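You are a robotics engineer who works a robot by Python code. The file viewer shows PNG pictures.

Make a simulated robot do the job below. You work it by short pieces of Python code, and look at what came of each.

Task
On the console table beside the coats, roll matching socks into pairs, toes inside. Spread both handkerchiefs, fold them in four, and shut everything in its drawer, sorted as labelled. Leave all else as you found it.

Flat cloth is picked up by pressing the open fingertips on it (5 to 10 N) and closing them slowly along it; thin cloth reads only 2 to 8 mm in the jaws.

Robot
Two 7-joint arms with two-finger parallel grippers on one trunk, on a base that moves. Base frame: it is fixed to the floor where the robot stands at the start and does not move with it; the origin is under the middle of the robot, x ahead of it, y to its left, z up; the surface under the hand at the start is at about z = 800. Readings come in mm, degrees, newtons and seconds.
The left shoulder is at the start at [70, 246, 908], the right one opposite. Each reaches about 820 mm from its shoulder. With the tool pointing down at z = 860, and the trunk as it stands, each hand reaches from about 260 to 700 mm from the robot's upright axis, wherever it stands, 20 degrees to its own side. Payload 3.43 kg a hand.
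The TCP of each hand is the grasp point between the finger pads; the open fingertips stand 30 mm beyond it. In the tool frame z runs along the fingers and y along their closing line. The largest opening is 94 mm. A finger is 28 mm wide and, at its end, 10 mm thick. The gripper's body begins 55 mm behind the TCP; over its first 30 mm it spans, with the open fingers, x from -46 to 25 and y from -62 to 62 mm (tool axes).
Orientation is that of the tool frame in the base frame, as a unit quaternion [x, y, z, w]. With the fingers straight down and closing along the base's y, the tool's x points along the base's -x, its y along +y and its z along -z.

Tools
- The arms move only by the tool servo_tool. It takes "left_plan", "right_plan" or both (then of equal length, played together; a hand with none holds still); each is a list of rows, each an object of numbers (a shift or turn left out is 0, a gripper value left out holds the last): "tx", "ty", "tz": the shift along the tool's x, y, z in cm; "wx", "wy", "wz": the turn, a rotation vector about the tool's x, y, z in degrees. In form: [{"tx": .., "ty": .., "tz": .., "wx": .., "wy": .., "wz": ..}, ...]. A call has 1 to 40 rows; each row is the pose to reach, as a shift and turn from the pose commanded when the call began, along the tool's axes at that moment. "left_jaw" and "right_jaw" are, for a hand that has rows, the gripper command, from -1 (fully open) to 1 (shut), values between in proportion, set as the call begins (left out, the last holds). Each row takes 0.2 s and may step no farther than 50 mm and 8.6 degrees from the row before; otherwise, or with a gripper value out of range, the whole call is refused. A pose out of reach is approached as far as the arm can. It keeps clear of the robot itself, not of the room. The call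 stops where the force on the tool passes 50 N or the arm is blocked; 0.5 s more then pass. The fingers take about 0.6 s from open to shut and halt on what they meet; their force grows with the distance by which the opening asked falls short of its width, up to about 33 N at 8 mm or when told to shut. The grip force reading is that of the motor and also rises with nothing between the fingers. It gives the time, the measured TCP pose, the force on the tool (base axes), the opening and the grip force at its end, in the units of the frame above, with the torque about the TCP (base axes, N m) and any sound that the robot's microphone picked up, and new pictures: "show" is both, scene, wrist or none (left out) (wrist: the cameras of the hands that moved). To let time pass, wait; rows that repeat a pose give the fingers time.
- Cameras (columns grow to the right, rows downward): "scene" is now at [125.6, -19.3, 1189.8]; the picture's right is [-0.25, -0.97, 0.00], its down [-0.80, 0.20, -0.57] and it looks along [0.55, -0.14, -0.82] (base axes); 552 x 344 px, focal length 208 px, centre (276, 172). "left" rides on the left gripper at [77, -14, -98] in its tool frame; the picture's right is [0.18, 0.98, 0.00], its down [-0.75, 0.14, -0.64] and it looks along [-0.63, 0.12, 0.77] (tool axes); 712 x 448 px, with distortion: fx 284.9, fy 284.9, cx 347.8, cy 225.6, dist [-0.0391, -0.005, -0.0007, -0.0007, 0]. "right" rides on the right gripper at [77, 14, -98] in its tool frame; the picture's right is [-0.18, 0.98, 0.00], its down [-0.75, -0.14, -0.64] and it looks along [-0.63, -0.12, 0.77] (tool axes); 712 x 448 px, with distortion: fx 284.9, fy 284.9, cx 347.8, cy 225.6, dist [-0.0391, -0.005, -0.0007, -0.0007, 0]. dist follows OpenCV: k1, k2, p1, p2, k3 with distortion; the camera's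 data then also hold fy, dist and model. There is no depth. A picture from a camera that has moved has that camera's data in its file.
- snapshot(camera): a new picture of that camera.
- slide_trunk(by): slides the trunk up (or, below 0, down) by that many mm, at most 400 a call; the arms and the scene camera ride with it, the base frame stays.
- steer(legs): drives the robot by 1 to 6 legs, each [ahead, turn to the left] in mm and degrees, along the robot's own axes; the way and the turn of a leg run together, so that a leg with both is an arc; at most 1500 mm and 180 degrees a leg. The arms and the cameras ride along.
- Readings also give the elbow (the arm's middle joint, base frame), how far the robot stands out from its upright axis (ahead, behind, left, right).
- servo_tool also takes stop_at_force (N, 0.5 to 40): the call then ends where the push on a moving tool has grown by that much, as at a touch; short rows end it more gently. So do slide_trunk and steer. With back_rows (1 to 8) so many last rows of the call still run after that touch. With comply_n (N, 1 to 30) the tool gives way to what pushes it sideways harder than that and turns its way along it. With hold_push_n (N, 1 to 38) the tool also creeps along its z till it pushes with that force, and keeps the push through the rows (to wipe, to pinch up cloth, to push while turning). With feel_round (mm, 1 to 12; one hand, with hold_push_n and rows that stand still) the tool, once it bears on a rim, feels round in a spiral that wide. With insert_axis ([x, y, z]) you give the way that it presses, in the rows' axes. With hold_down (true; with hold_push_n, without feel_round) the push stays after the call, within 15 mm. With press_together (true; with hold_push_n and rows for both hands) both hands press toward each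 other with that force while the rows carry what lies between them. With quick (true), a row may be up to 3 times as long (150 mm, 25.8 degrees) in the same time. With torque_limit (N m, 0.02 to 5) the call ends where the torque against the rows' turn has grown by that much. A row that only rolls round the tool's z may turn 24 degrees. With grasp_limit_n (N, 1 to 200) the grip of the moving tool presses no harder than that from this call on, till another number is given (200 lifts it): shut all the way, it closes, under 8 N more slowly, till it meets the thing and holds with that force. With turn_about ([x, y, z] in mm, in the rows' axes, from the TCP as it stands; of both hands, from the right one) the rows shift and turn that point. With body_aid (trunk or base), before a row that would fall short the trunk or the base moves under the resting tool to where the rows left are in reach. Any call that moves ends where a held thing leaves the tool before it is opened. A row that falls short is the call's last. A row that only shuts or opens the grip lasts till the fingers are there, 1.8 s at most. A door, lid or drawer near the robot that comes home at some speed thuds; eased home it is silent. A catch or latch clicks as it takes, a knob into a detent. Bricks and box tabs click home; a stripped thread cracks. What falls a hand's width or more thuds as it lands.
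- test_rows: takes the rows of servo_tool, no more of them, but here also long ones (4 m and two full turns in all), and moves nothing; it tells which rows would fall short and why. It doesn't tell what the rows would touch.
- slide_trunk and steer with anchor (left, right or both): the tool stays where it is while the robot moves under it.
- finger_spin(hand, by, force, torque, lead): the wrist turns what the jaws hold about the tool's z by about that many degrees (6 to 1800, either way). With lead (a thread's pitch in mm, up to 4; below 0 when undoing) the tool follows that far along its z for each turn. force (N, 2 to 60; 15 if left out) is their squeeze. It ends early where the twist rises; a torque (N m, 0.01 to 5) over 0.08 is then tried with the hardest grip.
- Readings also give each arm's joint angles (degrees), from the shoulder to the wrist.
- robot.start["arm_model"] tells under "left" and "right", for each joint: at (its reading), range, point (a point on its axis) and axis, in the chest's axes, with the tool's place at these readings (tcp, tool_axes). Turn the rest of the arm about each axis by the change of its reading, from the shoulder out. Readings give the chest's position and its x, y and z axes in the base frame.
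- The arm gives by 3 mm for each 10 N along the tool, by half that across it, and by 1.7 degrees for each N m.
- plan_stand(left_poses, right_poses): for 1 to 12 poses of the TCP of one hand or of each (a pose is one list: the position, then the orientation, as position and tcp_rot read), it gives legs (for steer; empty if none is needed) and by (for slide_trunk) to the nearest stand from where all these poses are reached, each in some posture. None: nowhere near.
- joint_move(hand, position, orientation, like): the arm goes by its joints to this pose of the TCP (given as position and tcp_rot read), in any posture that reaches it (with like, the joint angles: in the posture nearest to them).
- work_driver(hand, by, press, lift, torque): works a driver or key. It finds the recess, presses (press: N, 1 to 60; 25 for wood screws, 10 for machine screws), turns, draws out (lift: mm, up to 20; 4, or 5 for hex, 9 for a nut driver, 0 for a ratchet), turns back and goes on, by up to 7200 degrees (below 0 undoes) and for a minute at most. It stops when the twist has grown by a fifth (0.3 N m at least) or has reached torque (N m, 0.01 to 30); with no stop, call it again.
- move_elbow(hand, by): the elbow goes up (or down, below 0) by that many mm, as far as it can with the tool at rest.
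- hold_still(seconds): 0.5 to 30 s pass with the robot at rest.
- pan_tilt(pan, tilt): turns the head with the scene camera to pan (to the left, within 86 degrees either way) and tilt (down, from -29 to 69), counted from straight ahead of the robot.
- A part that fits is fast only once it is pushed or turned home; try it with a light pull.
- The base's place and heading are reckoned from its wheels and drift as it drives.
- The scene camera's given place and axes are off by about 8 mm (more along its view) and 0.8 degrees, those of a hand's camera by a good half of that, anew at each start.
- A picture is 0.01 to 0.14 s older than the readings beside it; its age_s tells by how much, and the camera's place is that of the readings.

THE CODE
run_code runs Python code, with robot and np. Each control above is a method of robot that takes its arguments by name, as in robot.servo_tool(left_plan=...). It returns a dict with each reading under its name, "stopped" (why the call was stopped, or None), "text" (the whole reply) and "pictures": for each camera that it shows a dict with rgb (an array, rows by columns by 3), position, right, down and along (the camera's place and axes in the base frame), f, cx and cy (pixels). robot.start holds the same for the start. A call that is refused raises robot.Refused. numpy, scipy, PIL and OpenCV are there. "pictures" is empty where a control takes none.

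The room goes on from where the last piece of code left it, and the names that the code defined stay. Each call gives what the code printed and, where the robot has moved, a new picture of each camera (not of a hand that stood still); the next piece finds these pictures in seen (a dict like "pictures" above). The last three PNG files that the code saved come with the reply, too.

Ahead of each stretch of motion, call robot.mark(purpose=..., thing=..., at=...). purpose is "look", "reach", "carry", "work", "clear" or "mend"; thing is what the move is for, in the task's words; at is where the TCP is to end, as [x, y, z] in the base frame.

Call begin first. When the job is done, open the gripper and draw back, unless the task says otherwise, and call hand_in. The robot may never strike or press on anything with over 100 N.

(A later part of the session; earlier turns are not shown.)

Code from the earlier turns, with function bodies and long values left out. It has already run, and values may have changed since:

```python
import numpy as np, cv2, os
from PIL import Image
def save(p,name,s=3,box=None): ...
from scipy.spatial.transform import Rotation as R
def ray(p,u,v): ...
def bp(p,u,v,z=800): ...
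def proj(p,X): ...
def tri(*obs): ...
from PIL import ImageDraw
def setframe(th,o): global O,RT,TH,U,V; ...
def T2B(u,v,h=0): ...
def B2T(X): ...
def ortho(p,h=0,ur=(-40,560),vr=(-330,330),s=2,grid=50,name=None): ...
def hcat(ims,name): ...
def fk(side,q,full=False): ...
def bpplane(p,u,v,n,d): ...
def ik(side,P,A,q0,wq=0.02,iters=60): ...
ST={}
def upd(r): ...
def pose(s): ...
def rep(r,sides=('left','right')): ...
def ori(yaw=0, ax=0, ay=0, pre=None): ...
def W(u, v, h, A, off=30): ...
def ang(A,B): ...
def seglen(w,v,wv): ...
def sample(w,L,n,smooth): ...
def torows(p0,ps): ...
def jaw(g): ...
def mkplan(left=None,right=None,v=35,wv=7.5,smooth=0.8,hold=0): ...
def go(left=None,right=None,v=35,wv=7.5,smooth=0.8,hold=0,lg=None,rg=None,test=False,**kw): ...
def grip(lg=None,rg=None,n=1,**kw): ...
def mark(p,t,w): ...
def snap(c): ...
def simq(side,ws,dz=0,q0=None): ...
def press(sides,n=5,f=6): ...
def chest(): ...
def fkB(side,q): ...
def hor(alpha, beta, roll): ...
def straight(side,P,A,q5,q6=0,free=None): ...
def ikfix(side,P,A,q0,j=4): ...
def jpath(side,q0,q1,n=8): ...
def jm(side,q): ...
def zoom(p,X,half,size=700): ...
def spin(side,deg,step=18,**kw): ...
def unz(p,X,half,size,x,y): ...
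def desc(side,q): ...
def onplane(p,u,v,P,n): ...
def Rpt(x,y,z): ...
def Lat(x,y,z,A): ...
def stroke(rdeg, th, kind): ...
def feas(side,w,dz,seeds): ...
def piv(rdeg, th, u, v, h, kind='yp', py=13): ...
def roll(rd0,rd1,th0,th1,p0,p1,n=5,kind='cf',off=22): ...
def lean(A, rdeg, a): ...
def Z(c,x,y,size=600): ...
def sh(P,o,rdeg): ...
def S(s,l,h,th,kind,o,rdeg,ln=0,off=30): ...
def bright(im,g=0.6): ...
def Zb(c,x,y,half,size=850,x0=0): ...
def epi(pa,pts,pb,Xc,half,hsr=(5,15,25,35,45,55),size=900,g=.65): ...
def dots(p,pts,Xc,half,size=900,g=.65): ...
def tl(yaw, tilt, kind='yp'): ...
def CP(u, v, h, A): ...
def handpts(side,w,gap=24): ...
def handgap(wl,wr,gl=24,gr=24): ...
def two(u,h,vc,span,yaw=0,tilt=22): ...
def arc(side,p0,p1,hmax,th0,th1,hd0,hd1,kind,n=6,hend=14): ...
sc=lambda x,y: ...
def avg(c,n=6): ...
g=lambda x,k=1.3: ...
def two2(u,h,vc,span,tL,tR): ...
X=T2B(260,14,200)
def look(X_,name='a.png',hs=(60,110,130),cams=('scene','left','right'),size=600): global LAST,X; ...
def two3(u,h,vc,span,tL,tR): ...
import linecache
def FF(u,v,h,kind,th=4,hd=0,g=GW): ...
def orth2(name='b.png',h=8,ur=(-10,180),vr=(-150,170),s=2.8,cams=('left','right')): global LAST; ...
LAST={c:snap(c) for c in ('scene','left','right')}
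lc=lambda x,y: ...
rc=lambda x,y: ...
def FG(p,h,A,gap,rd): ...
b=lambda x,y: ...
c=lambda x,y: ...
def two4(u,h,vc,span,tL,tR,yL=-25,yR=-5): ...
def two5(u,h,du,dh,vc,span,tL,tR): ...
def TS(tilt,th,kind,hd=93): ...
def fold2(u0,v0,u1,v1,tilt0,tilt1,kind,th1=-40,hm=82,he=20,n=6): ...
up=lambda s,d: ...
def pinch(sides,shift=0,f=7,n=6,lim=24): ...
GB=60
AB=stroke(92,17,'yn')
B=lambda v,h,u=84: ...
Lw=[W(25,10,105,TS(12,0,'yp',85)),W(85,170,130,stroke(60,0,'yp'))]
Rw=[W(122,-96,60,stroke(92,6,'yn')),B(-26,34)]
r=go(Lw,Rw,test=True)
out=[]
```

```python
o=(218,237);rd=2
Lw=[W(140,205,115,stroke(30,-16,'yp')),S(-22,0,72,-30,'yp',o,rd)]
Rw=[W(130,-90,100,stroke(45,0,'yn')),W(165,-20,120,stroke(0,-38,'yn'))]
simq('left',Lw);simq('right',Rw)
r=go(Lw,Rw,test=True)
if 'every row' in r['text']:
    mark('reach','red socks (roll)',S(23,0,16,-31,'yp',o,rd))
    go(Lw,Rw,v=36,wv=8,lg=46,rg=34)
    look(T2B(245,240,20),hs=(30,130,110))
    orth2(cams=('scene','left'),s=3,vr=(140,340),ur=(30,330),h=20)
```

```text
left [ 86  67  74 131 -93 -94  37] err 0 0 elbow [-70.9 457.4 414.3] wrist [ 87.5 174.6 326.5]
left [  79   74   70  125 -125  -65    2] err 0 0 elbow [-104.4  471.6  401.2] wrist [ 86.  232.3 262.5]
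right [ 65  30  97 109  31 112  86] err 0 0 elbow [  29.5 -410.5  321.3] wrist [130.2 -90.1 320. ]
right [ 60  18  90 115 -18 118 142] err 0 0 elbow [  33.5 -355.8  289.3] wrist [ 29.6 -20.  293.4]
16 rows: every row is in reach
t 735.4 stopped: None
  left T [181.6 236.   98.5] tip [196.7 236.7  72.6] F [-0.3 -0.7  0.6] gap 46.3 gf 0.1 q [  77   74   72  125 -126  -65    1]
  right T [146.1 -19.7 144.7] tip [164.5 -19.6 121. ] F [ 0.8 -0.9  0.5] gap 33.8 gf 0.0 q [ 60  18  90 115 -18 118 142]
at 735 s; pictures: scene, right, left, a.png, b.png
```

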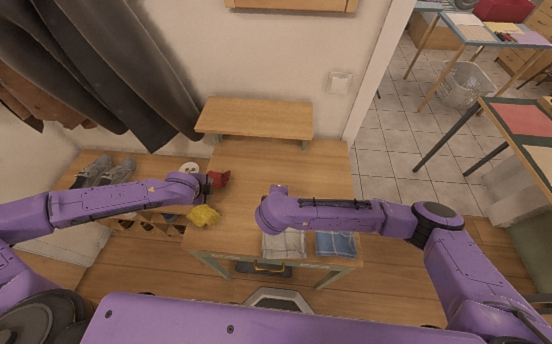

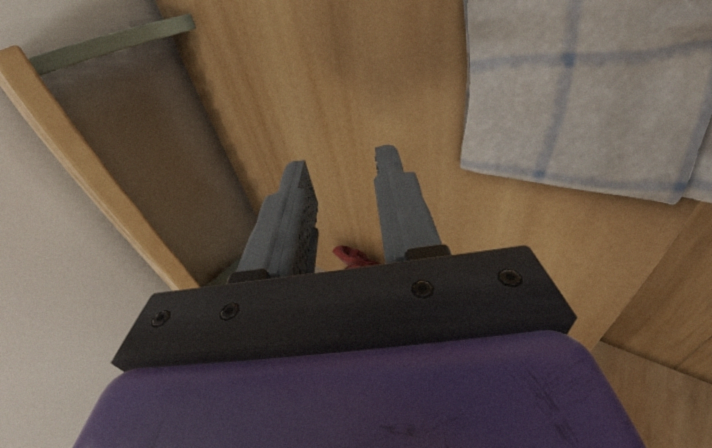

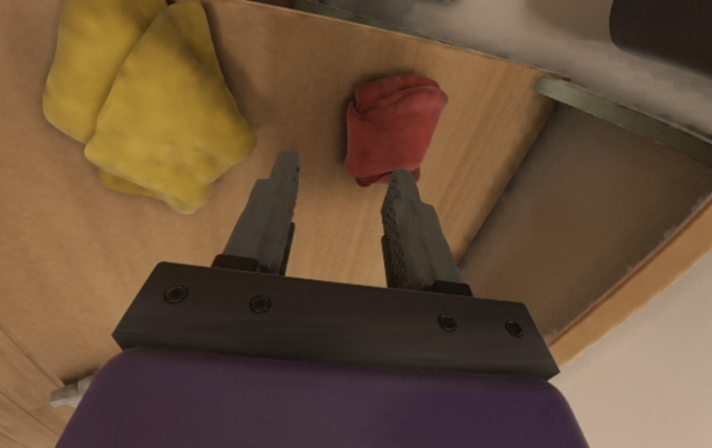

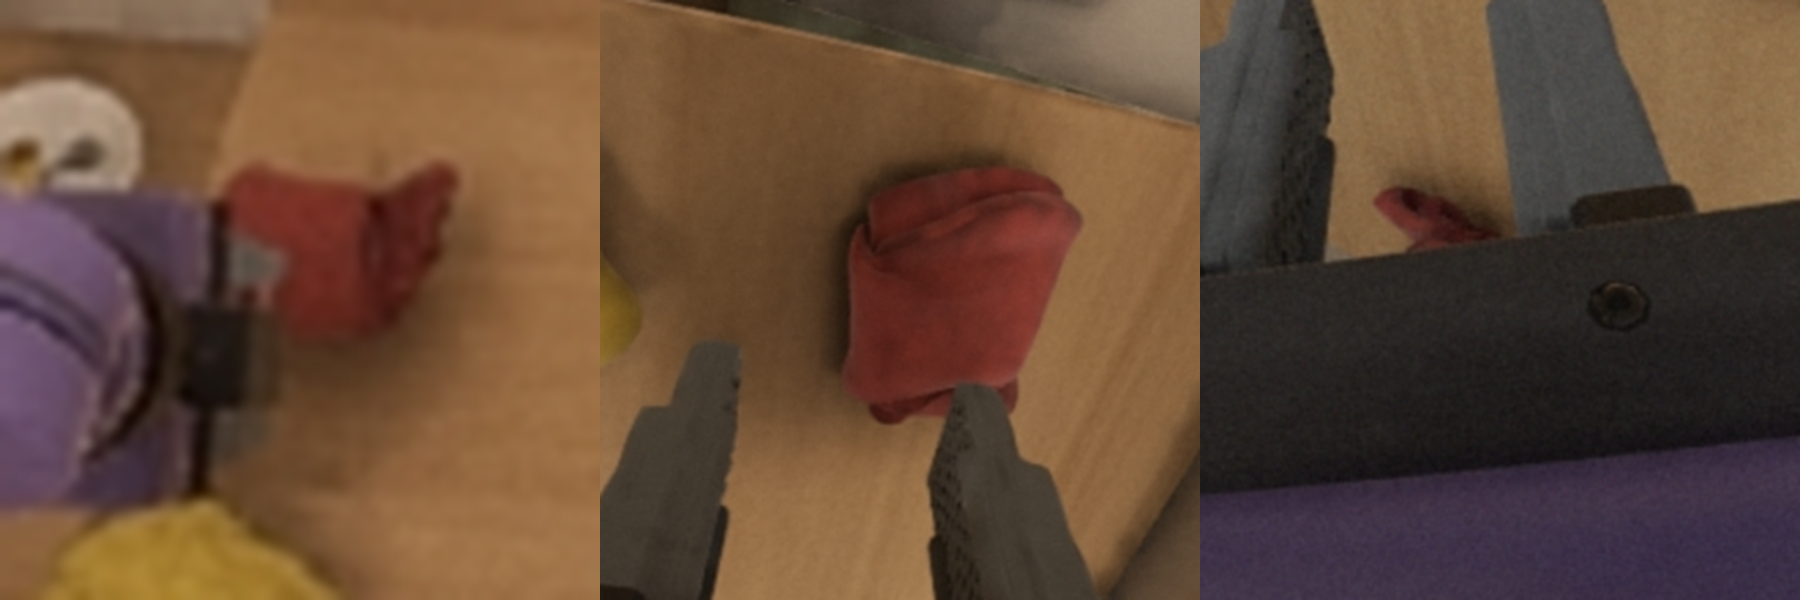

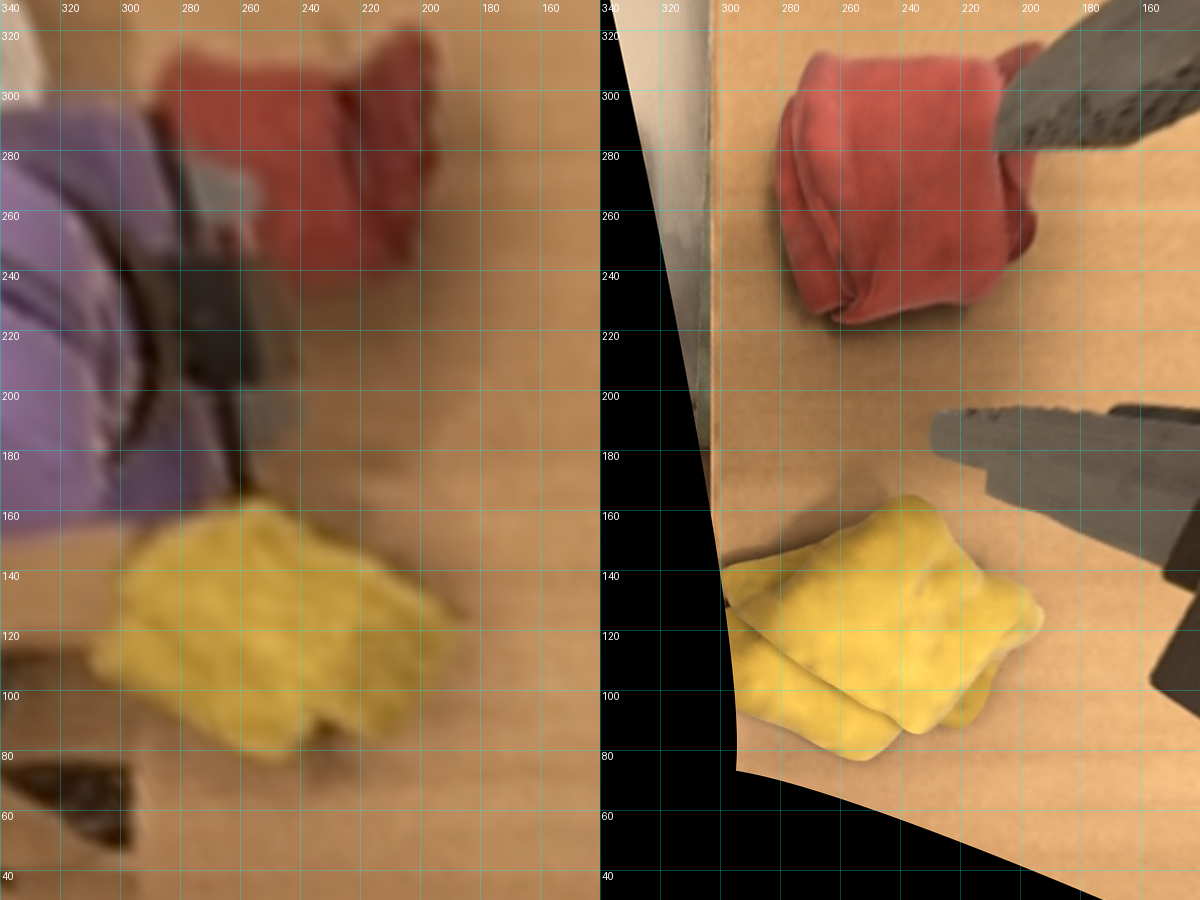

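```python
o=(223,244);rd=4
r=go(left=[S(-5,0,42,-31,'yp',o,rd),S(9,0,23,-32,'yp',o,rd)],v=16,stop_at_force=8)
if not r['stopped']:
    go(left=[S(23,0,15.5,-32,'yp',o,rd)],v=12,lg=0,hold=3,grasp_limit_n=22)
    if ST['left_finger_gap']>4:
        mark('carry','red socks (roll)',S(5,-10,70,-38,'yp',o,rd))
        go(left=[S(20,0,35,-34,'yp',o,rd),S(5,-10,80,-38,'yp',o,rd)],v=18)
look(T2B(250,238,70),hs=(30,130,110))
```

```text
t 738.5 stopped: None
  left T [216.  243.   48.6] tip [231.8 244.   23.1] F [ 0.2 -0.2  0.5] gap 46.3 gf 0.0 q [  73   66   70  113 -134  -57    5]
t 740.3 stopped: None
  left T [229.8 244.3  41.7] tip [245.7 245.5  16.3] F [-0.6 -0.   2.8] gap 6.1 gf 24.3 q [  73   64   70  110 -133  -56    4]
t 742.5 stopped: None
  left T [210.9 233.1 102.2] tip [229.3 234.3  78.6] F [-0.1 -0.5  0.1] gap 6.1 gf 19.7 q [  77   71   71  123 -137  -64   10]
at 743 s; pictures: scene, left, a.png
```

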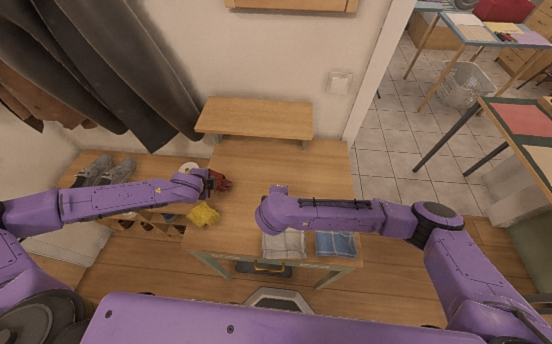

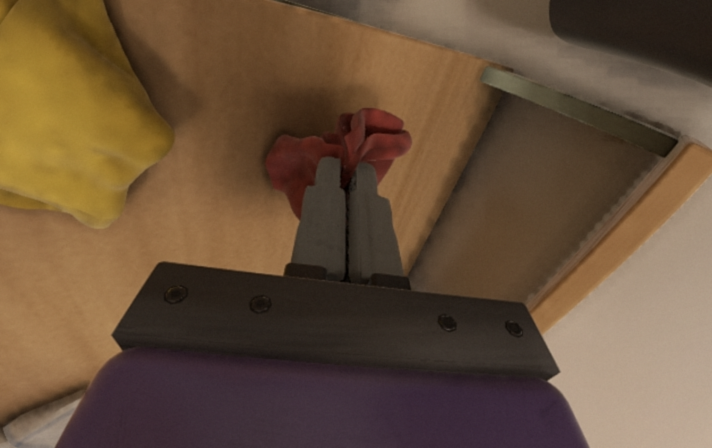

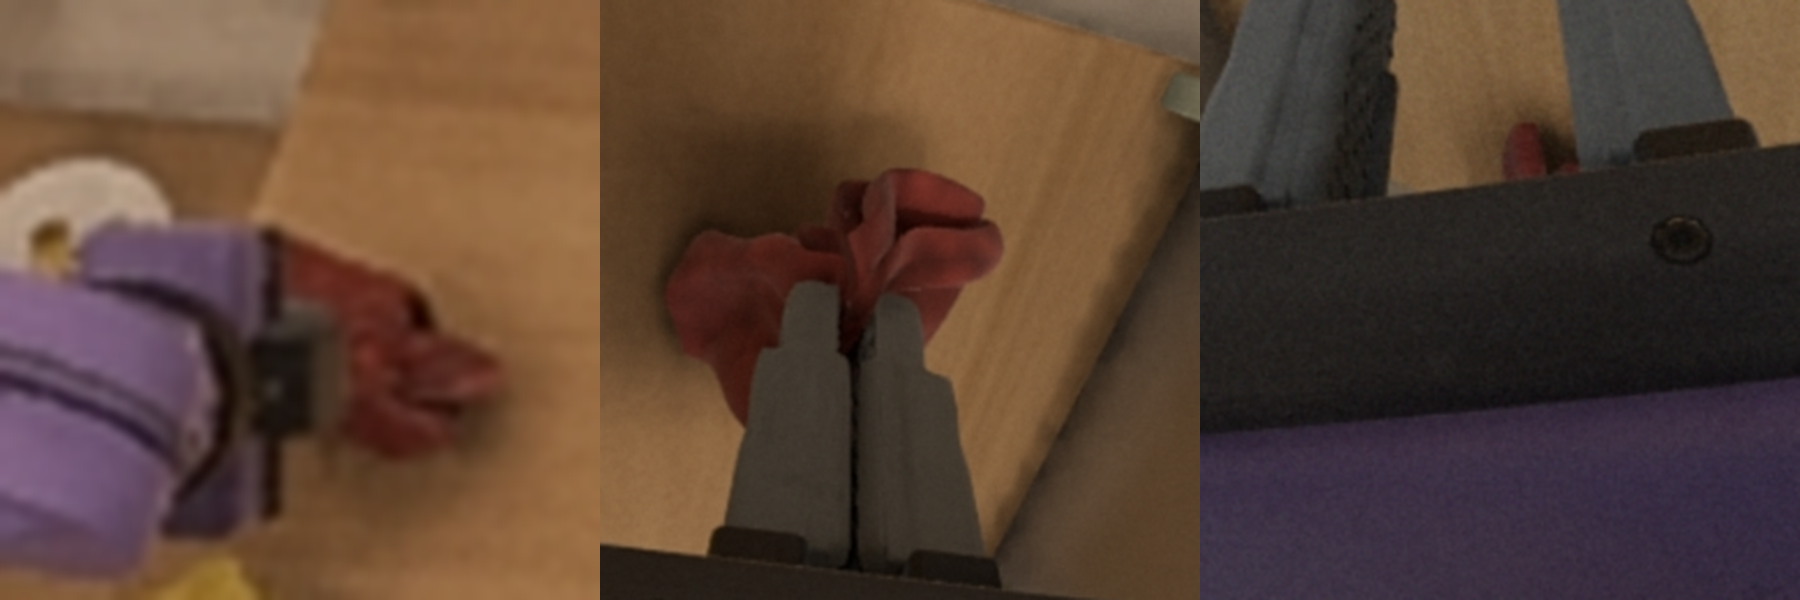

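```python
Image.fromarray(g(avg('left',5),2.0)).crop((240,80,440,250)).resize((1200,1020),Image.LANCZOS).save('a.png')
Image.fromarray(g(avg('scene',10),1.5)).crop((195,158,245,203)).resize((1000,900),Image.LANCZOS).save('b.png')
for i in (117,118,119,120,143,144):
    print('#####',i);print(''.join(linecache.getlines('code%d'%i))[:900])
```

```text
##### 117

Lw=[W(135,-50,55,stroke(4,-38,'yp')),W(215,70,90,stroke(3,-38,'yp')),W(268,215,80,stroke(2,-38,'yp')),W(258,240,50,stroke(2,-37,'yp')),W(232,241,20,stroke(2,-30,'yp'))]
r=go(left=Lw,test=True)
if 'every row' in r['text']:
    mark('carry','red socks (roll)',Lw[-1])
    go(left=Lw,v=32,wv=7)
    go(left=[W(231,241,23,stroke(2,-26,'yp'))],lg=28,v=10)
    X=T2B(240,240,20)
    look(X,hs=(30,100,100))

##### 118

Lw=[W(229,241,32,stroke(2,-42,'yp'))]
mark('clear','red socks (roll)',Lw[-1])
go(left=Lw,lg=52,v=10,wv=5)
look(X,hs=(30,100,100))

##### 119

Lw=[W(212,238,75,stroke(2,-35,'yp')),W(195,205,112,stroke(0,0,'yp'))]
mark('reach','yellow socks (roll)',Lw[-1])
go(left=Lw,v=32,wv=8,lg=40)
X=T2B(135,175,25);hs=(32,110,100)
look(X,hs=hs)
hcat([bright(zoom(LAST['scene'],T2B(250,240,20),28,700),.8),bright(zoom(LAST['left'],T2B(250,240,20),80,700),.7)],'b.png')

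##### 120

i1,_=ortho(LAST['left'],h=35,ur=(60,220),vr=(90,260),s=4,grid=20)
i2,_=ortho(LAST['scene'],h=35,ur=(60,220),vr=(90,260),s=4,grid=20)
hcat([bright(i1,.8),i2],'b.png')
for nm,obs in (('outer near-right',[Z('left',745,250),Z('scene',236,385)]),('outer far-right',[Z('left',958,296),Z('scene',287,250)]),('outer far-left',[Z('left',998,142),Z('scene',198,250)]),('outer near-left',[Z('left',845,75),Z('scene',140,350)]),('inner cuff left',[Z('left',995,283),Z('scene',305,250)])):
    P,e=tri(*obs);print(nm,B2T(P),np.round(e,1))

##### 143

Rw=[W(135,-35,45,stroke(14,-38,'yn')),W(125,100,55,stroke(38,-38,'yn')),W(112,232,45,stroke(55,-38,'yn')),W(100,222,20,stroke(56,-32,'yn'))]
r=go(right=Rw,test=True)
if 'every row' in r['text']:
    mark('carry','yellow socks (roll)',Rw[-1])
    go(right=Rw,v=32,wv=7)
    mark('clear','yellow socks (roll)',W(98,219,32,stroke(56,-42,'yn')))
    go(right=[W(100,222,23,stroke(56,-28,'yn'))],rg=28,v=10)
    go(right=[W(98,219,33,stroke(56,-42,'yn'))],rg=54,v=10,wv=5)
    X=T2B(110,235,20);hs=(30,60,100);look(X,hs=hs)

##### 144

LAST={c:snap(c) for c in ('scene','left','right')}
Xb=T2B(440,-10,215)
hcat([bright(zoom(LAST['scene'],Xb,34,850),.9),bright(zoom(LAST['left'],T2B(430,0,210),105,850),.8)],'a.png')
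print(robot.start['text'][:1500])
at 743 s; pictures: a.png, b.png
```

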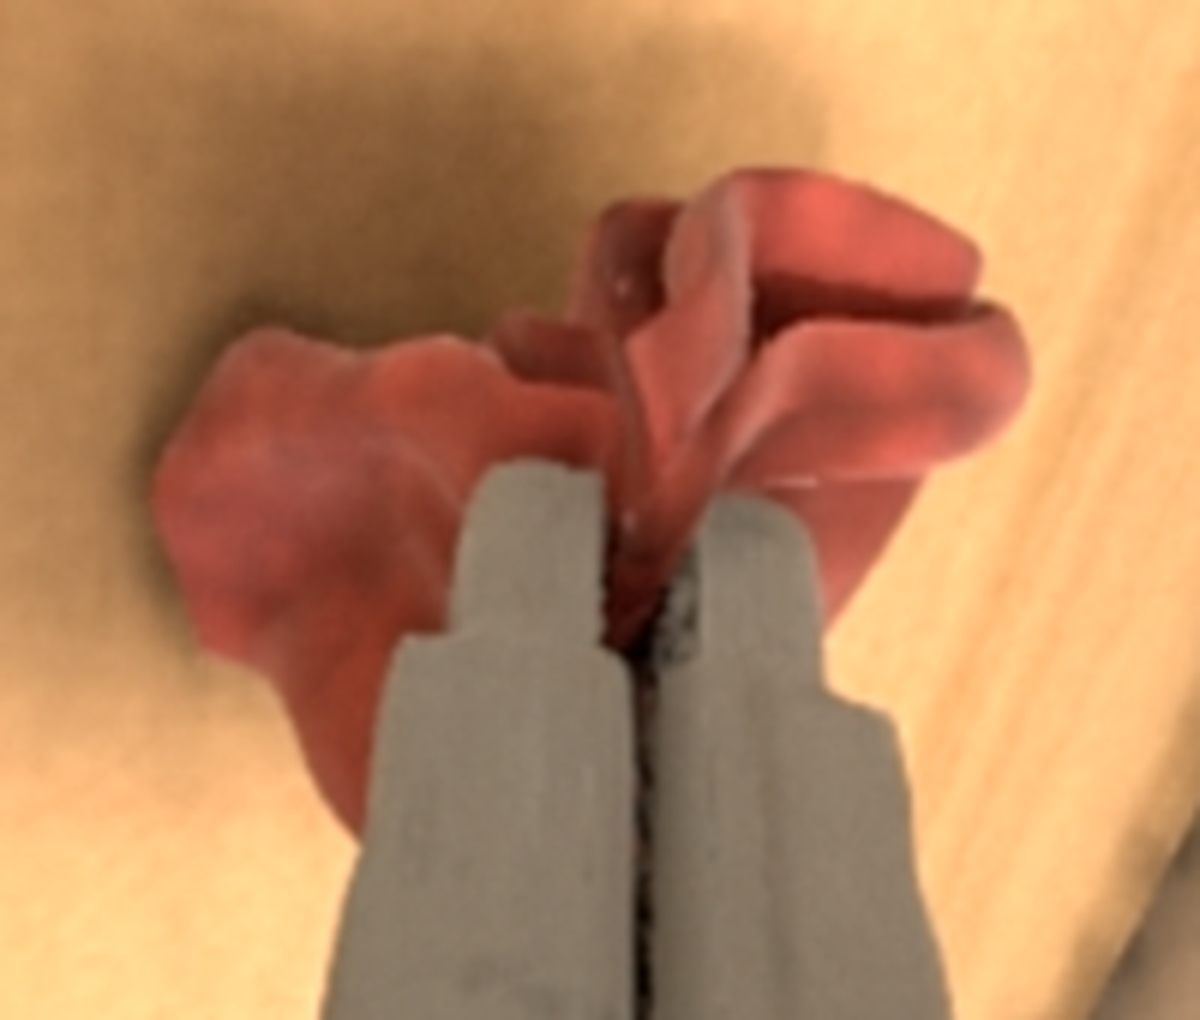

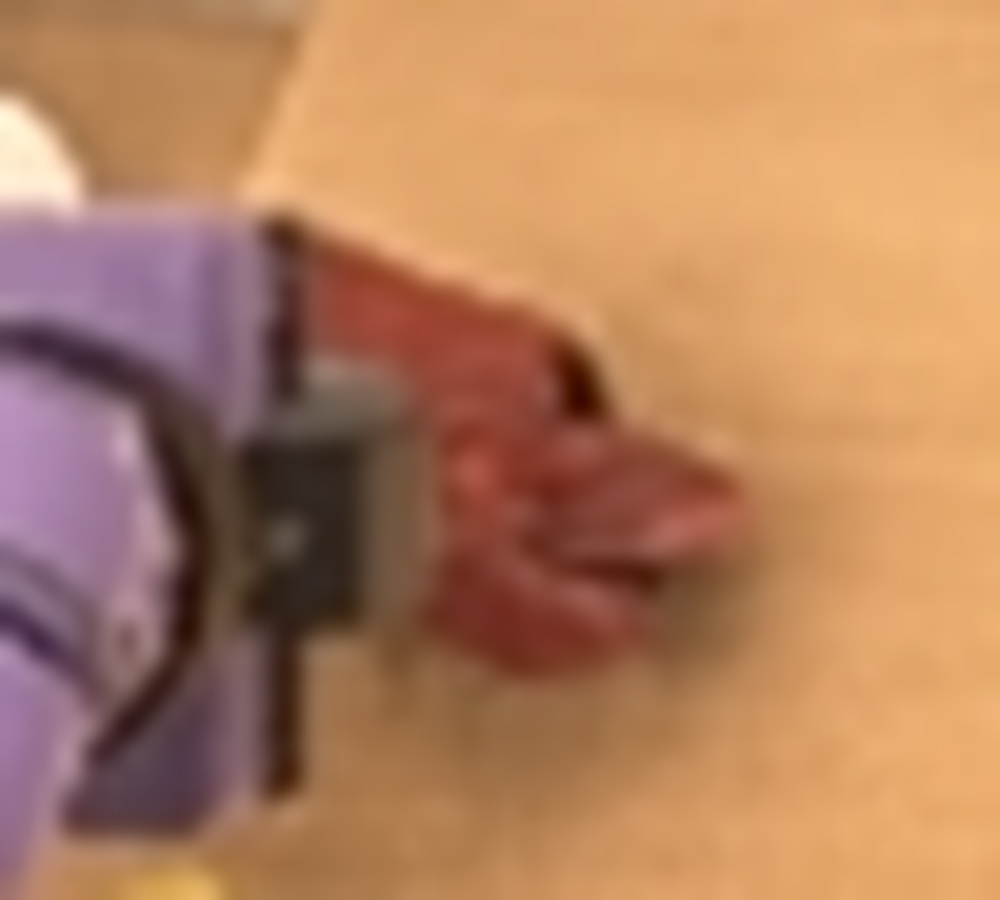

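```python
Lw=[W(215,215,150,stroke(2,-38,'yp')),W(205,195,215,stroke(0,-38,'yp'))]
r=go(left=Lw,test=True)
if 'every row' in r['text']:
    mark('carry','red socks (roll)',Lw[-1])
    go(left=Lw,v=34)
    mark('reach','drawer (handle)',T2B(-25,-5,-75))
    r=robot.steer(legs=[[-250,0]]);rep(r);print([l for l in r['text'].split('\n') if 'base' in l or 'chest' in l or 'stop' in l or 'sound' in l])
    print(B2T(np.array(ST['chest position'])))
```

```text
6 rows: every row is in reach
t 744.3 stopped: None
  left T [186.4 194.9 238.4] tip [204.9 194.9 214.8] F [ 0.2 -0.2  0.2] gap 6.1 gf 20.2 q [  91   76   80  138 -110  -81    5]
t 747.1 stopped: None
  left T [-63.4 194.2 238.5] tip [-44.9 194.2 214.9] F [ 0.3 -0.6  0.6] gap 6.1 gf 20.5 q [  91   76   80  138 -110  -81    5]
  right T [-104.3  -19.9  143.9] tip [-85.9 -19.9 120.2] F [0.7 0.1 1.4] gap 33.8 gf 0.0 q [ 60  18  90 115 -18 118 142]
['chest position: [-155.0, 88.0, 1228.4]', 'chest axes: [[0.9344, -0.3564, -0.001], [0.3564, 0.9344, -0.0002], [0.001, -0.0002, 1.0]]']
[-530.1  -43.5  431.4]
at 747 s; pictures: scene, right, left
```

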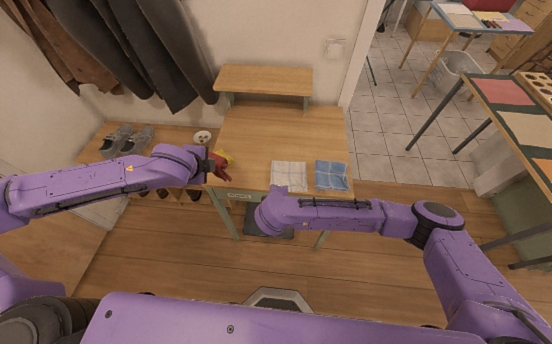

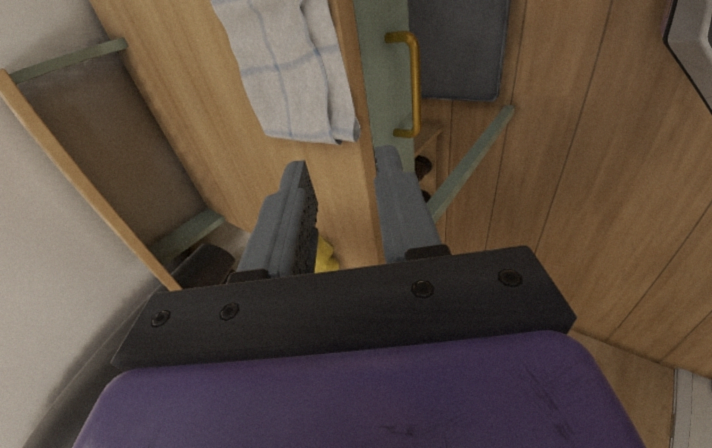

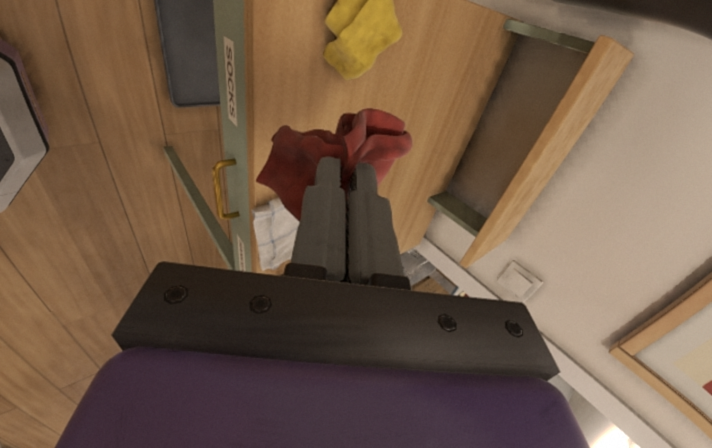

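```python
p0={c:snap(c) for c in ('left','right')}
r=robot.slide_trunk(by=-110);rep(r);print(B2T(np.array(ST['chest position'])))
look(T2B(-15,0,-70),hs=(50,90,130))
```

```text
t 749.0 stopped: None
  left T [-64.7 194.6 129.5] tip [-46.2 194.6 105.9] F [ 0.3 -0.5  0.9] gap 6.1 gf 20.1 q [  91   77   80  138 -109  -81    5]
  right T [-104.5  -19.6   35.2] tip [-86.1 -19.5  11.5] F [0.9 0.2 0.9] gap 33.8 gf 0.0 q [ 60  18  91 115 -18 118 142]
[-531.   -43.5  321.1]
at 749 s; pictures: scene, right, left, a.png
```

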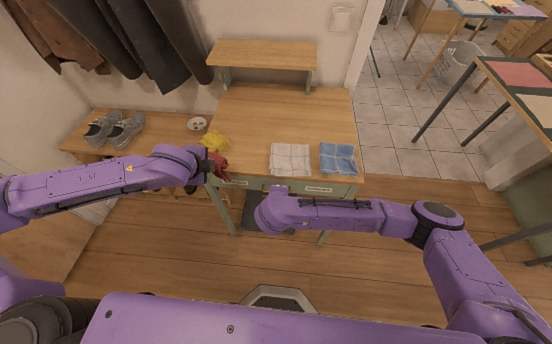

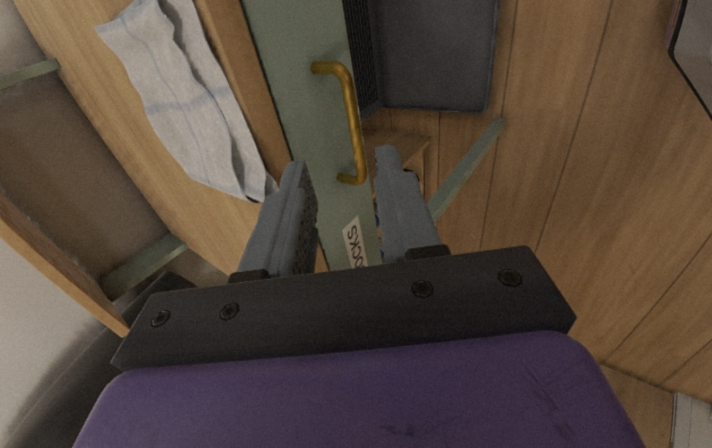

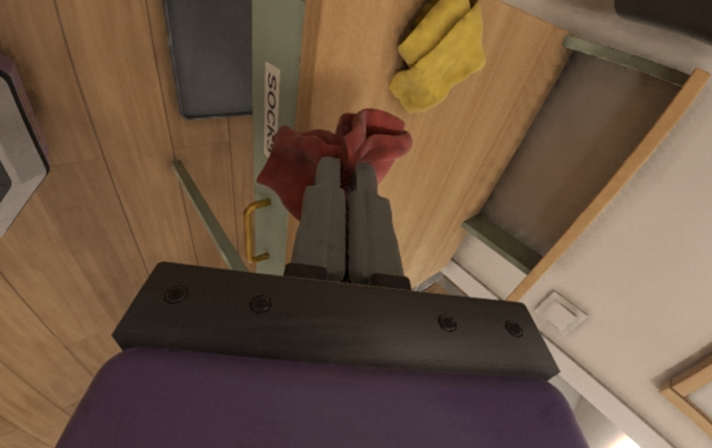

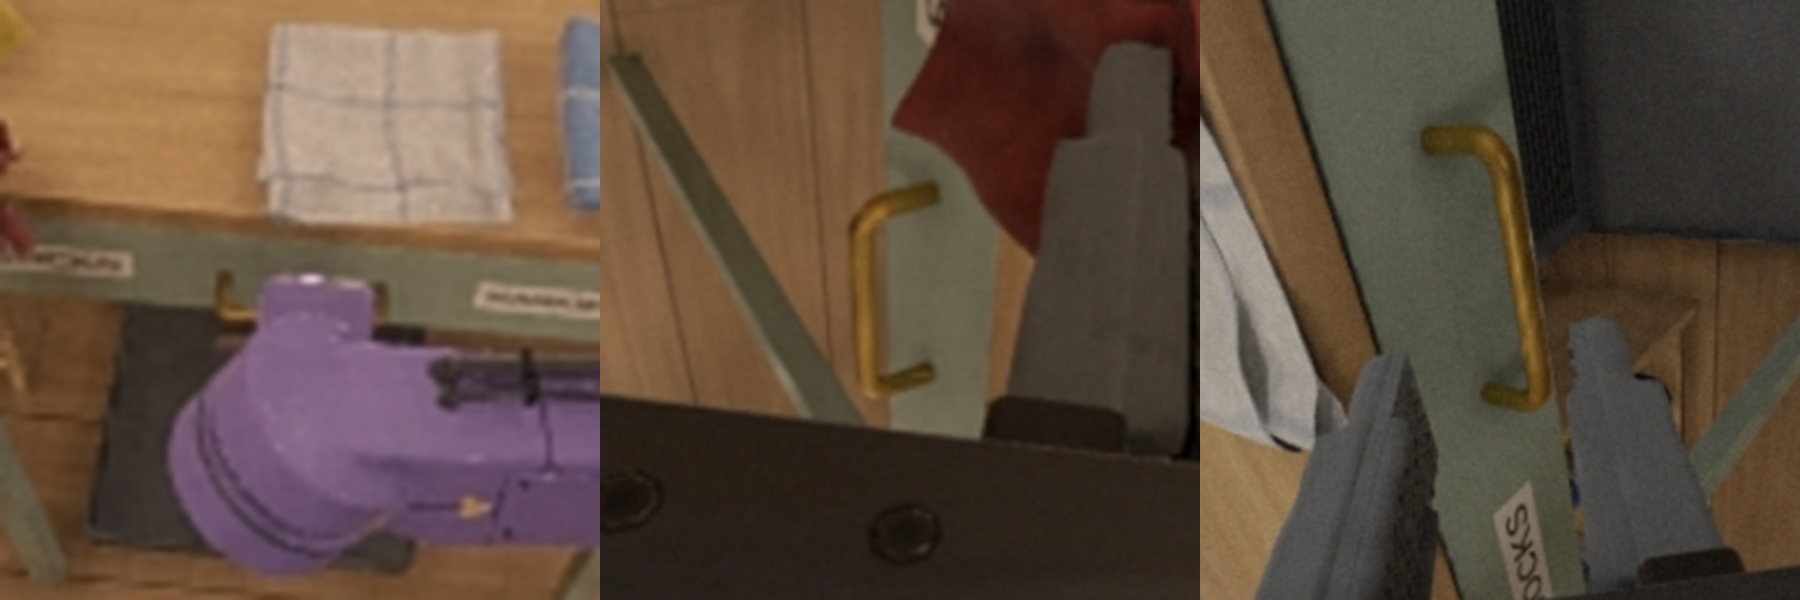

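```python
for n,obs in dict(postL=[Z('left',935,194),Z('right',1486,393)],postR=[Z('left',931,372),Z('right',1424,141)],cornL=[Z('left',866,218),Z('right',1538,397)],cornR=[Z('left',872,382),Z('right',1496,148)]).items():
    Xp,e=tri(*obs);print(n,B2T(Xp),np.round(e,1))
# right camera before/after the trunk move
for n,obs in dict(postR=[(p0['right'],386,37),Z('right',1424,141)],postL=[(p0['right'],395,132),Z('right',1486,393)],cornR=[(p0['right'],412,39),Z('right',1496,148)],cornL=[(p0['right'],417,133),Z('right',1538,397)]).items():
    Xp,e=tri(*obs);print(n,B2T(Xp),np.round(e,1))
orth2(cams=('scene',),s=2,vr=(-330,330),ur=(-20,330),h=8)
```

```text
postL [  3.4  45.7 -72.4] [2.5 2.5]
postR [  3.3 -54.  -72. ] [3.2 3.2]
cornL [-23.9  42.3 -73.5] [2.2 2.2]
cornR [-23.3 -50.2 -75.9] [2.4 2.4]
postR [  6.1 -54.7 -70.4] [0. 0.]
postL [  5.9  45.5 -71.5] [0.1 0.1]
cornR [-18.2 -49.8 -78.2] [0. 0.]
cornL [-21.1  44.1 -74.4] [1. 1.]
at 749 s; pictures: b.png
```

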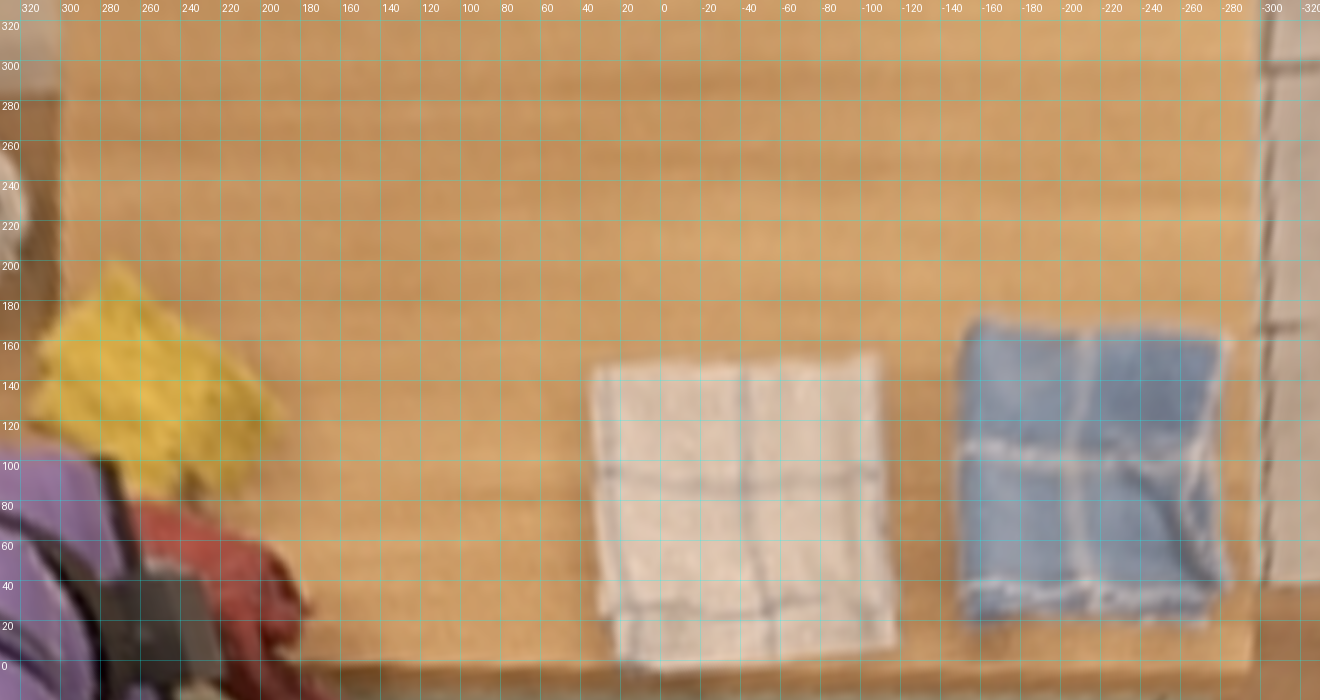

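```python
for tau,ln in ((55,0),(48,0),(55,-20),(55,20)):
    A=stroke(0,-tau,'yn')
    if ln:A=R.from_rotvec(A[:,1]*np.radians(ln)).as_matrix()@A
    Hd=lambda u,off=18:W(u,-6,-72.5,A,off)
    print(tau,ln,B2T(Hd(-25)[0]-190*A[:,2]))
    r=go(right=[Hd(-25,60),Hd(-25),Hd(-150),Hd(-225),Hd(-255),Hd(-285)],test=True,v=30)
A=stroke(0,-52,'yn');simq('right',[W(u,-6,-72.5,A,18) for u in (-25,-150,-255)])
```

```text
55 0 [-195.4   -6.    46.8]
15 rows: every row is in reach
48 0 [-179.6   -6.    66.7]
15 rows: every row is in reach
55 -20 [-185.1  -77.1   39.6]
15 rows: every row is in reach
55 20 [-185.1   65.1   39.6]
15 rows: every row is in reach
right [ 50  13  86  92 -32  95 156] err 0 0 elbow [-245.  -328.2  132.3] wrist [-189.    -6.    55.6]
right [ 48  13  74 108 -48 118 155] err 0 0 elbow [-255.  -330.   121.8] wrist [-313.8   -6.1   55.6]
right [ 47   6  61 114 -64 143 149] err 0 0 elbow [-258.9 -295.6  114. ] wrist [-418.8   -6.1   55.6]
at 749 s; pictures: scene
```

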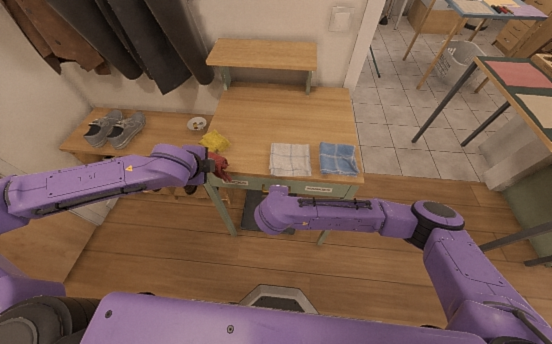

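```python
AH=stroke(0,-55,'yn')
Hd=lambda u,off=18,h=-72.5:W(u,-5,h,AH,off)
mark('reach','drawer (handle)',Hd(-25))
go(right=[Hd(-25,85),Hd(-25,46)],v=26,rg=28,grasp_limit_n=200)
look(T2B(-25,-5,-72),hs=(50,90,130))
im=Image.open('a.png');d=ImageDraw.Draw(im);c=proj(LAST['right'],X)[0]
for v in (-40,-20,0,20,35):
    x,y=(proj(LAST['right'],T2B(-25,v,-72.5))[0]-np.floor(c-130))*600/260;d.ellipse([1200+x-4,y-4,1200+x+4,y+4],outline='cyan')
im.save('a.png');print(ST['left_finger_gap'],ST['left_grasp_force'])
```

```text
t 751.1 stopped: None
  right T [-63.3  -5.5 -47. ] tip [-38.7  -5.5 -64.2] F [0.9 0.1 1.5] gap 27.7 gf 0.1 q [ 52  13  81  98 -36 102 157]
6.1 20.2
at 751 s; pictures: scene, right, a.png
```

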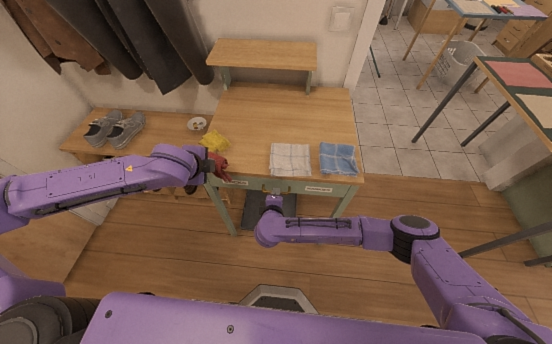

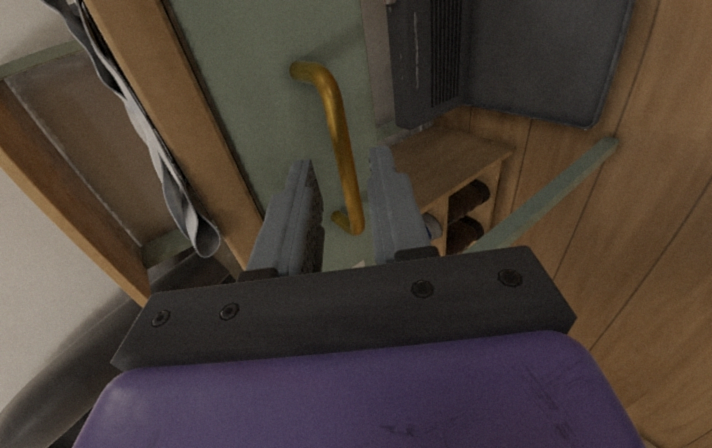

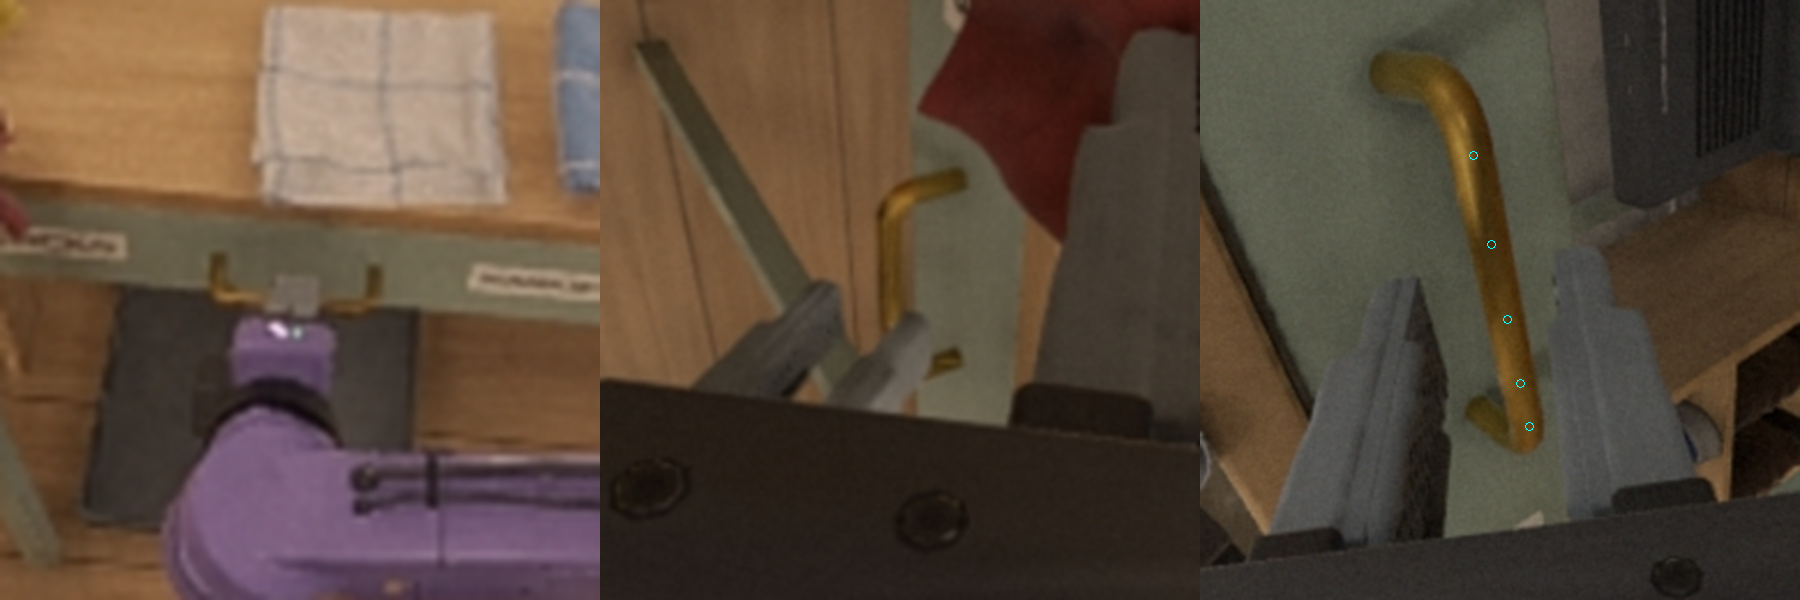

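```python
r=go(right=[Hd(-25,18)],v=14,stop_at_force=8)
if not r['stopped']:
    grip(rg=0,n=2,grasp_limit_n=200)
    if ST['right_finger_gap']>4:
        mark('work','drawer (pull open)',Hd(-255))
        r=go(right=[Hd(-40)],v=6,stop_at_force=25)
        if not r['stopped']:
            r=go(right=[Hd(-190)],v=18,comply_n=10);print([l for l in r['text'].split('\n') if 'sound' in l or 'reach' in l])
```

```text
t 752.8 stopped: None
  right T [-39.7  -4.6 -62.1] tip [-15.1  -4.6 -79.3] F [ 1.1 -0.6  1.3] gap 27.7 gf 0.1 q [ 51  12  82  92 -34  96 159]
t 753.6 stopped: None
  right T [-40.3  -4.5 -63.2] tip [-15.7  -4.6 -80.5] F [-1.8 -0.7  0.9] gap 9.7 gf 33.1 q [ 51  12  82  92 -34  96 159]
t 755.4 stopped: None
  right T [-51.7  -4.5 -63.2] tip [-27.1  -4.5 -80.4] F [ 4.5  4.2 -0.6] gap 9.7 gf 33.2 q [ 51  12  81  94 -36  98 159]
    right off by 3.3 mm 0.1 deg
t 758.3 stopped: None
  right T [-205.    -3.4  -63.1] tip [-180.5   -3.5  -80.4] F [ 5.   9.3 -5.9] gap 9.7 gf 33.5 q [ 50   9  66 110 -55 129 155]
[]
at 758 s; pictures: scene, right
```

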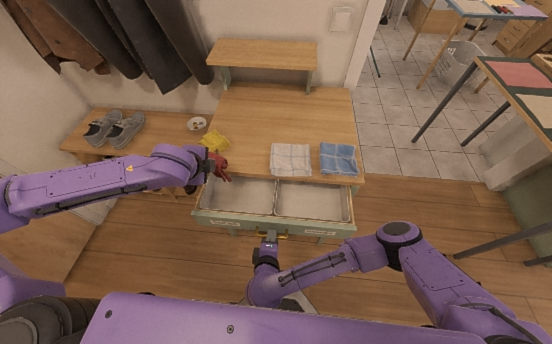

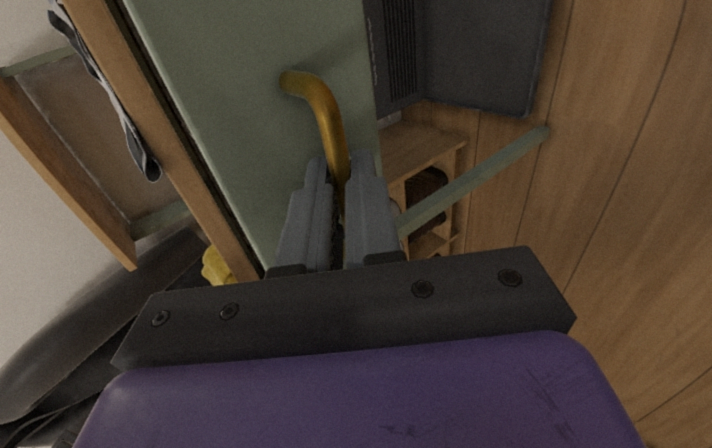

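```python
w=W(-272,-0.5,-74.5,AH,18)
r=go(right=[w],test=True)
r=go(right=[w],v=10,stop_at_force=12);print([l for l in r['text'].split('\n') if 'sound' in l or 'reach' in l])
Image.fromarray(g(avg('scene',8),1.15)).crop((170,130,390,290)).resize((1540,1120),Image.LANCZOS).save('a.png')
LAST={c:snap(c) for c in ('scene','left','right')}
Image.fromarray(g(avg('left',3),1.3)).resize((1424,896),Image.LANCZOS).save('b.png')
```

```text
4 rows: every row is in reach
t 762.2 stopped: stopped in row 10 (right hand): the force on the tool changed by as much as was asked; the commanded pose now lies on the row's line, as far along as the tool got
  right T [-270.7   -2.9  -63.3] tip [-246.    -2.9  -80.4] F [3.3 0.3 0.8] gap 9.7 gf 32.6 q [ 50   2  57 112 -66 147 150]
    right off by 16.3 mm 0.4 deg
[]
at 763 s; pictures: scene, right, a.png, b.png
```

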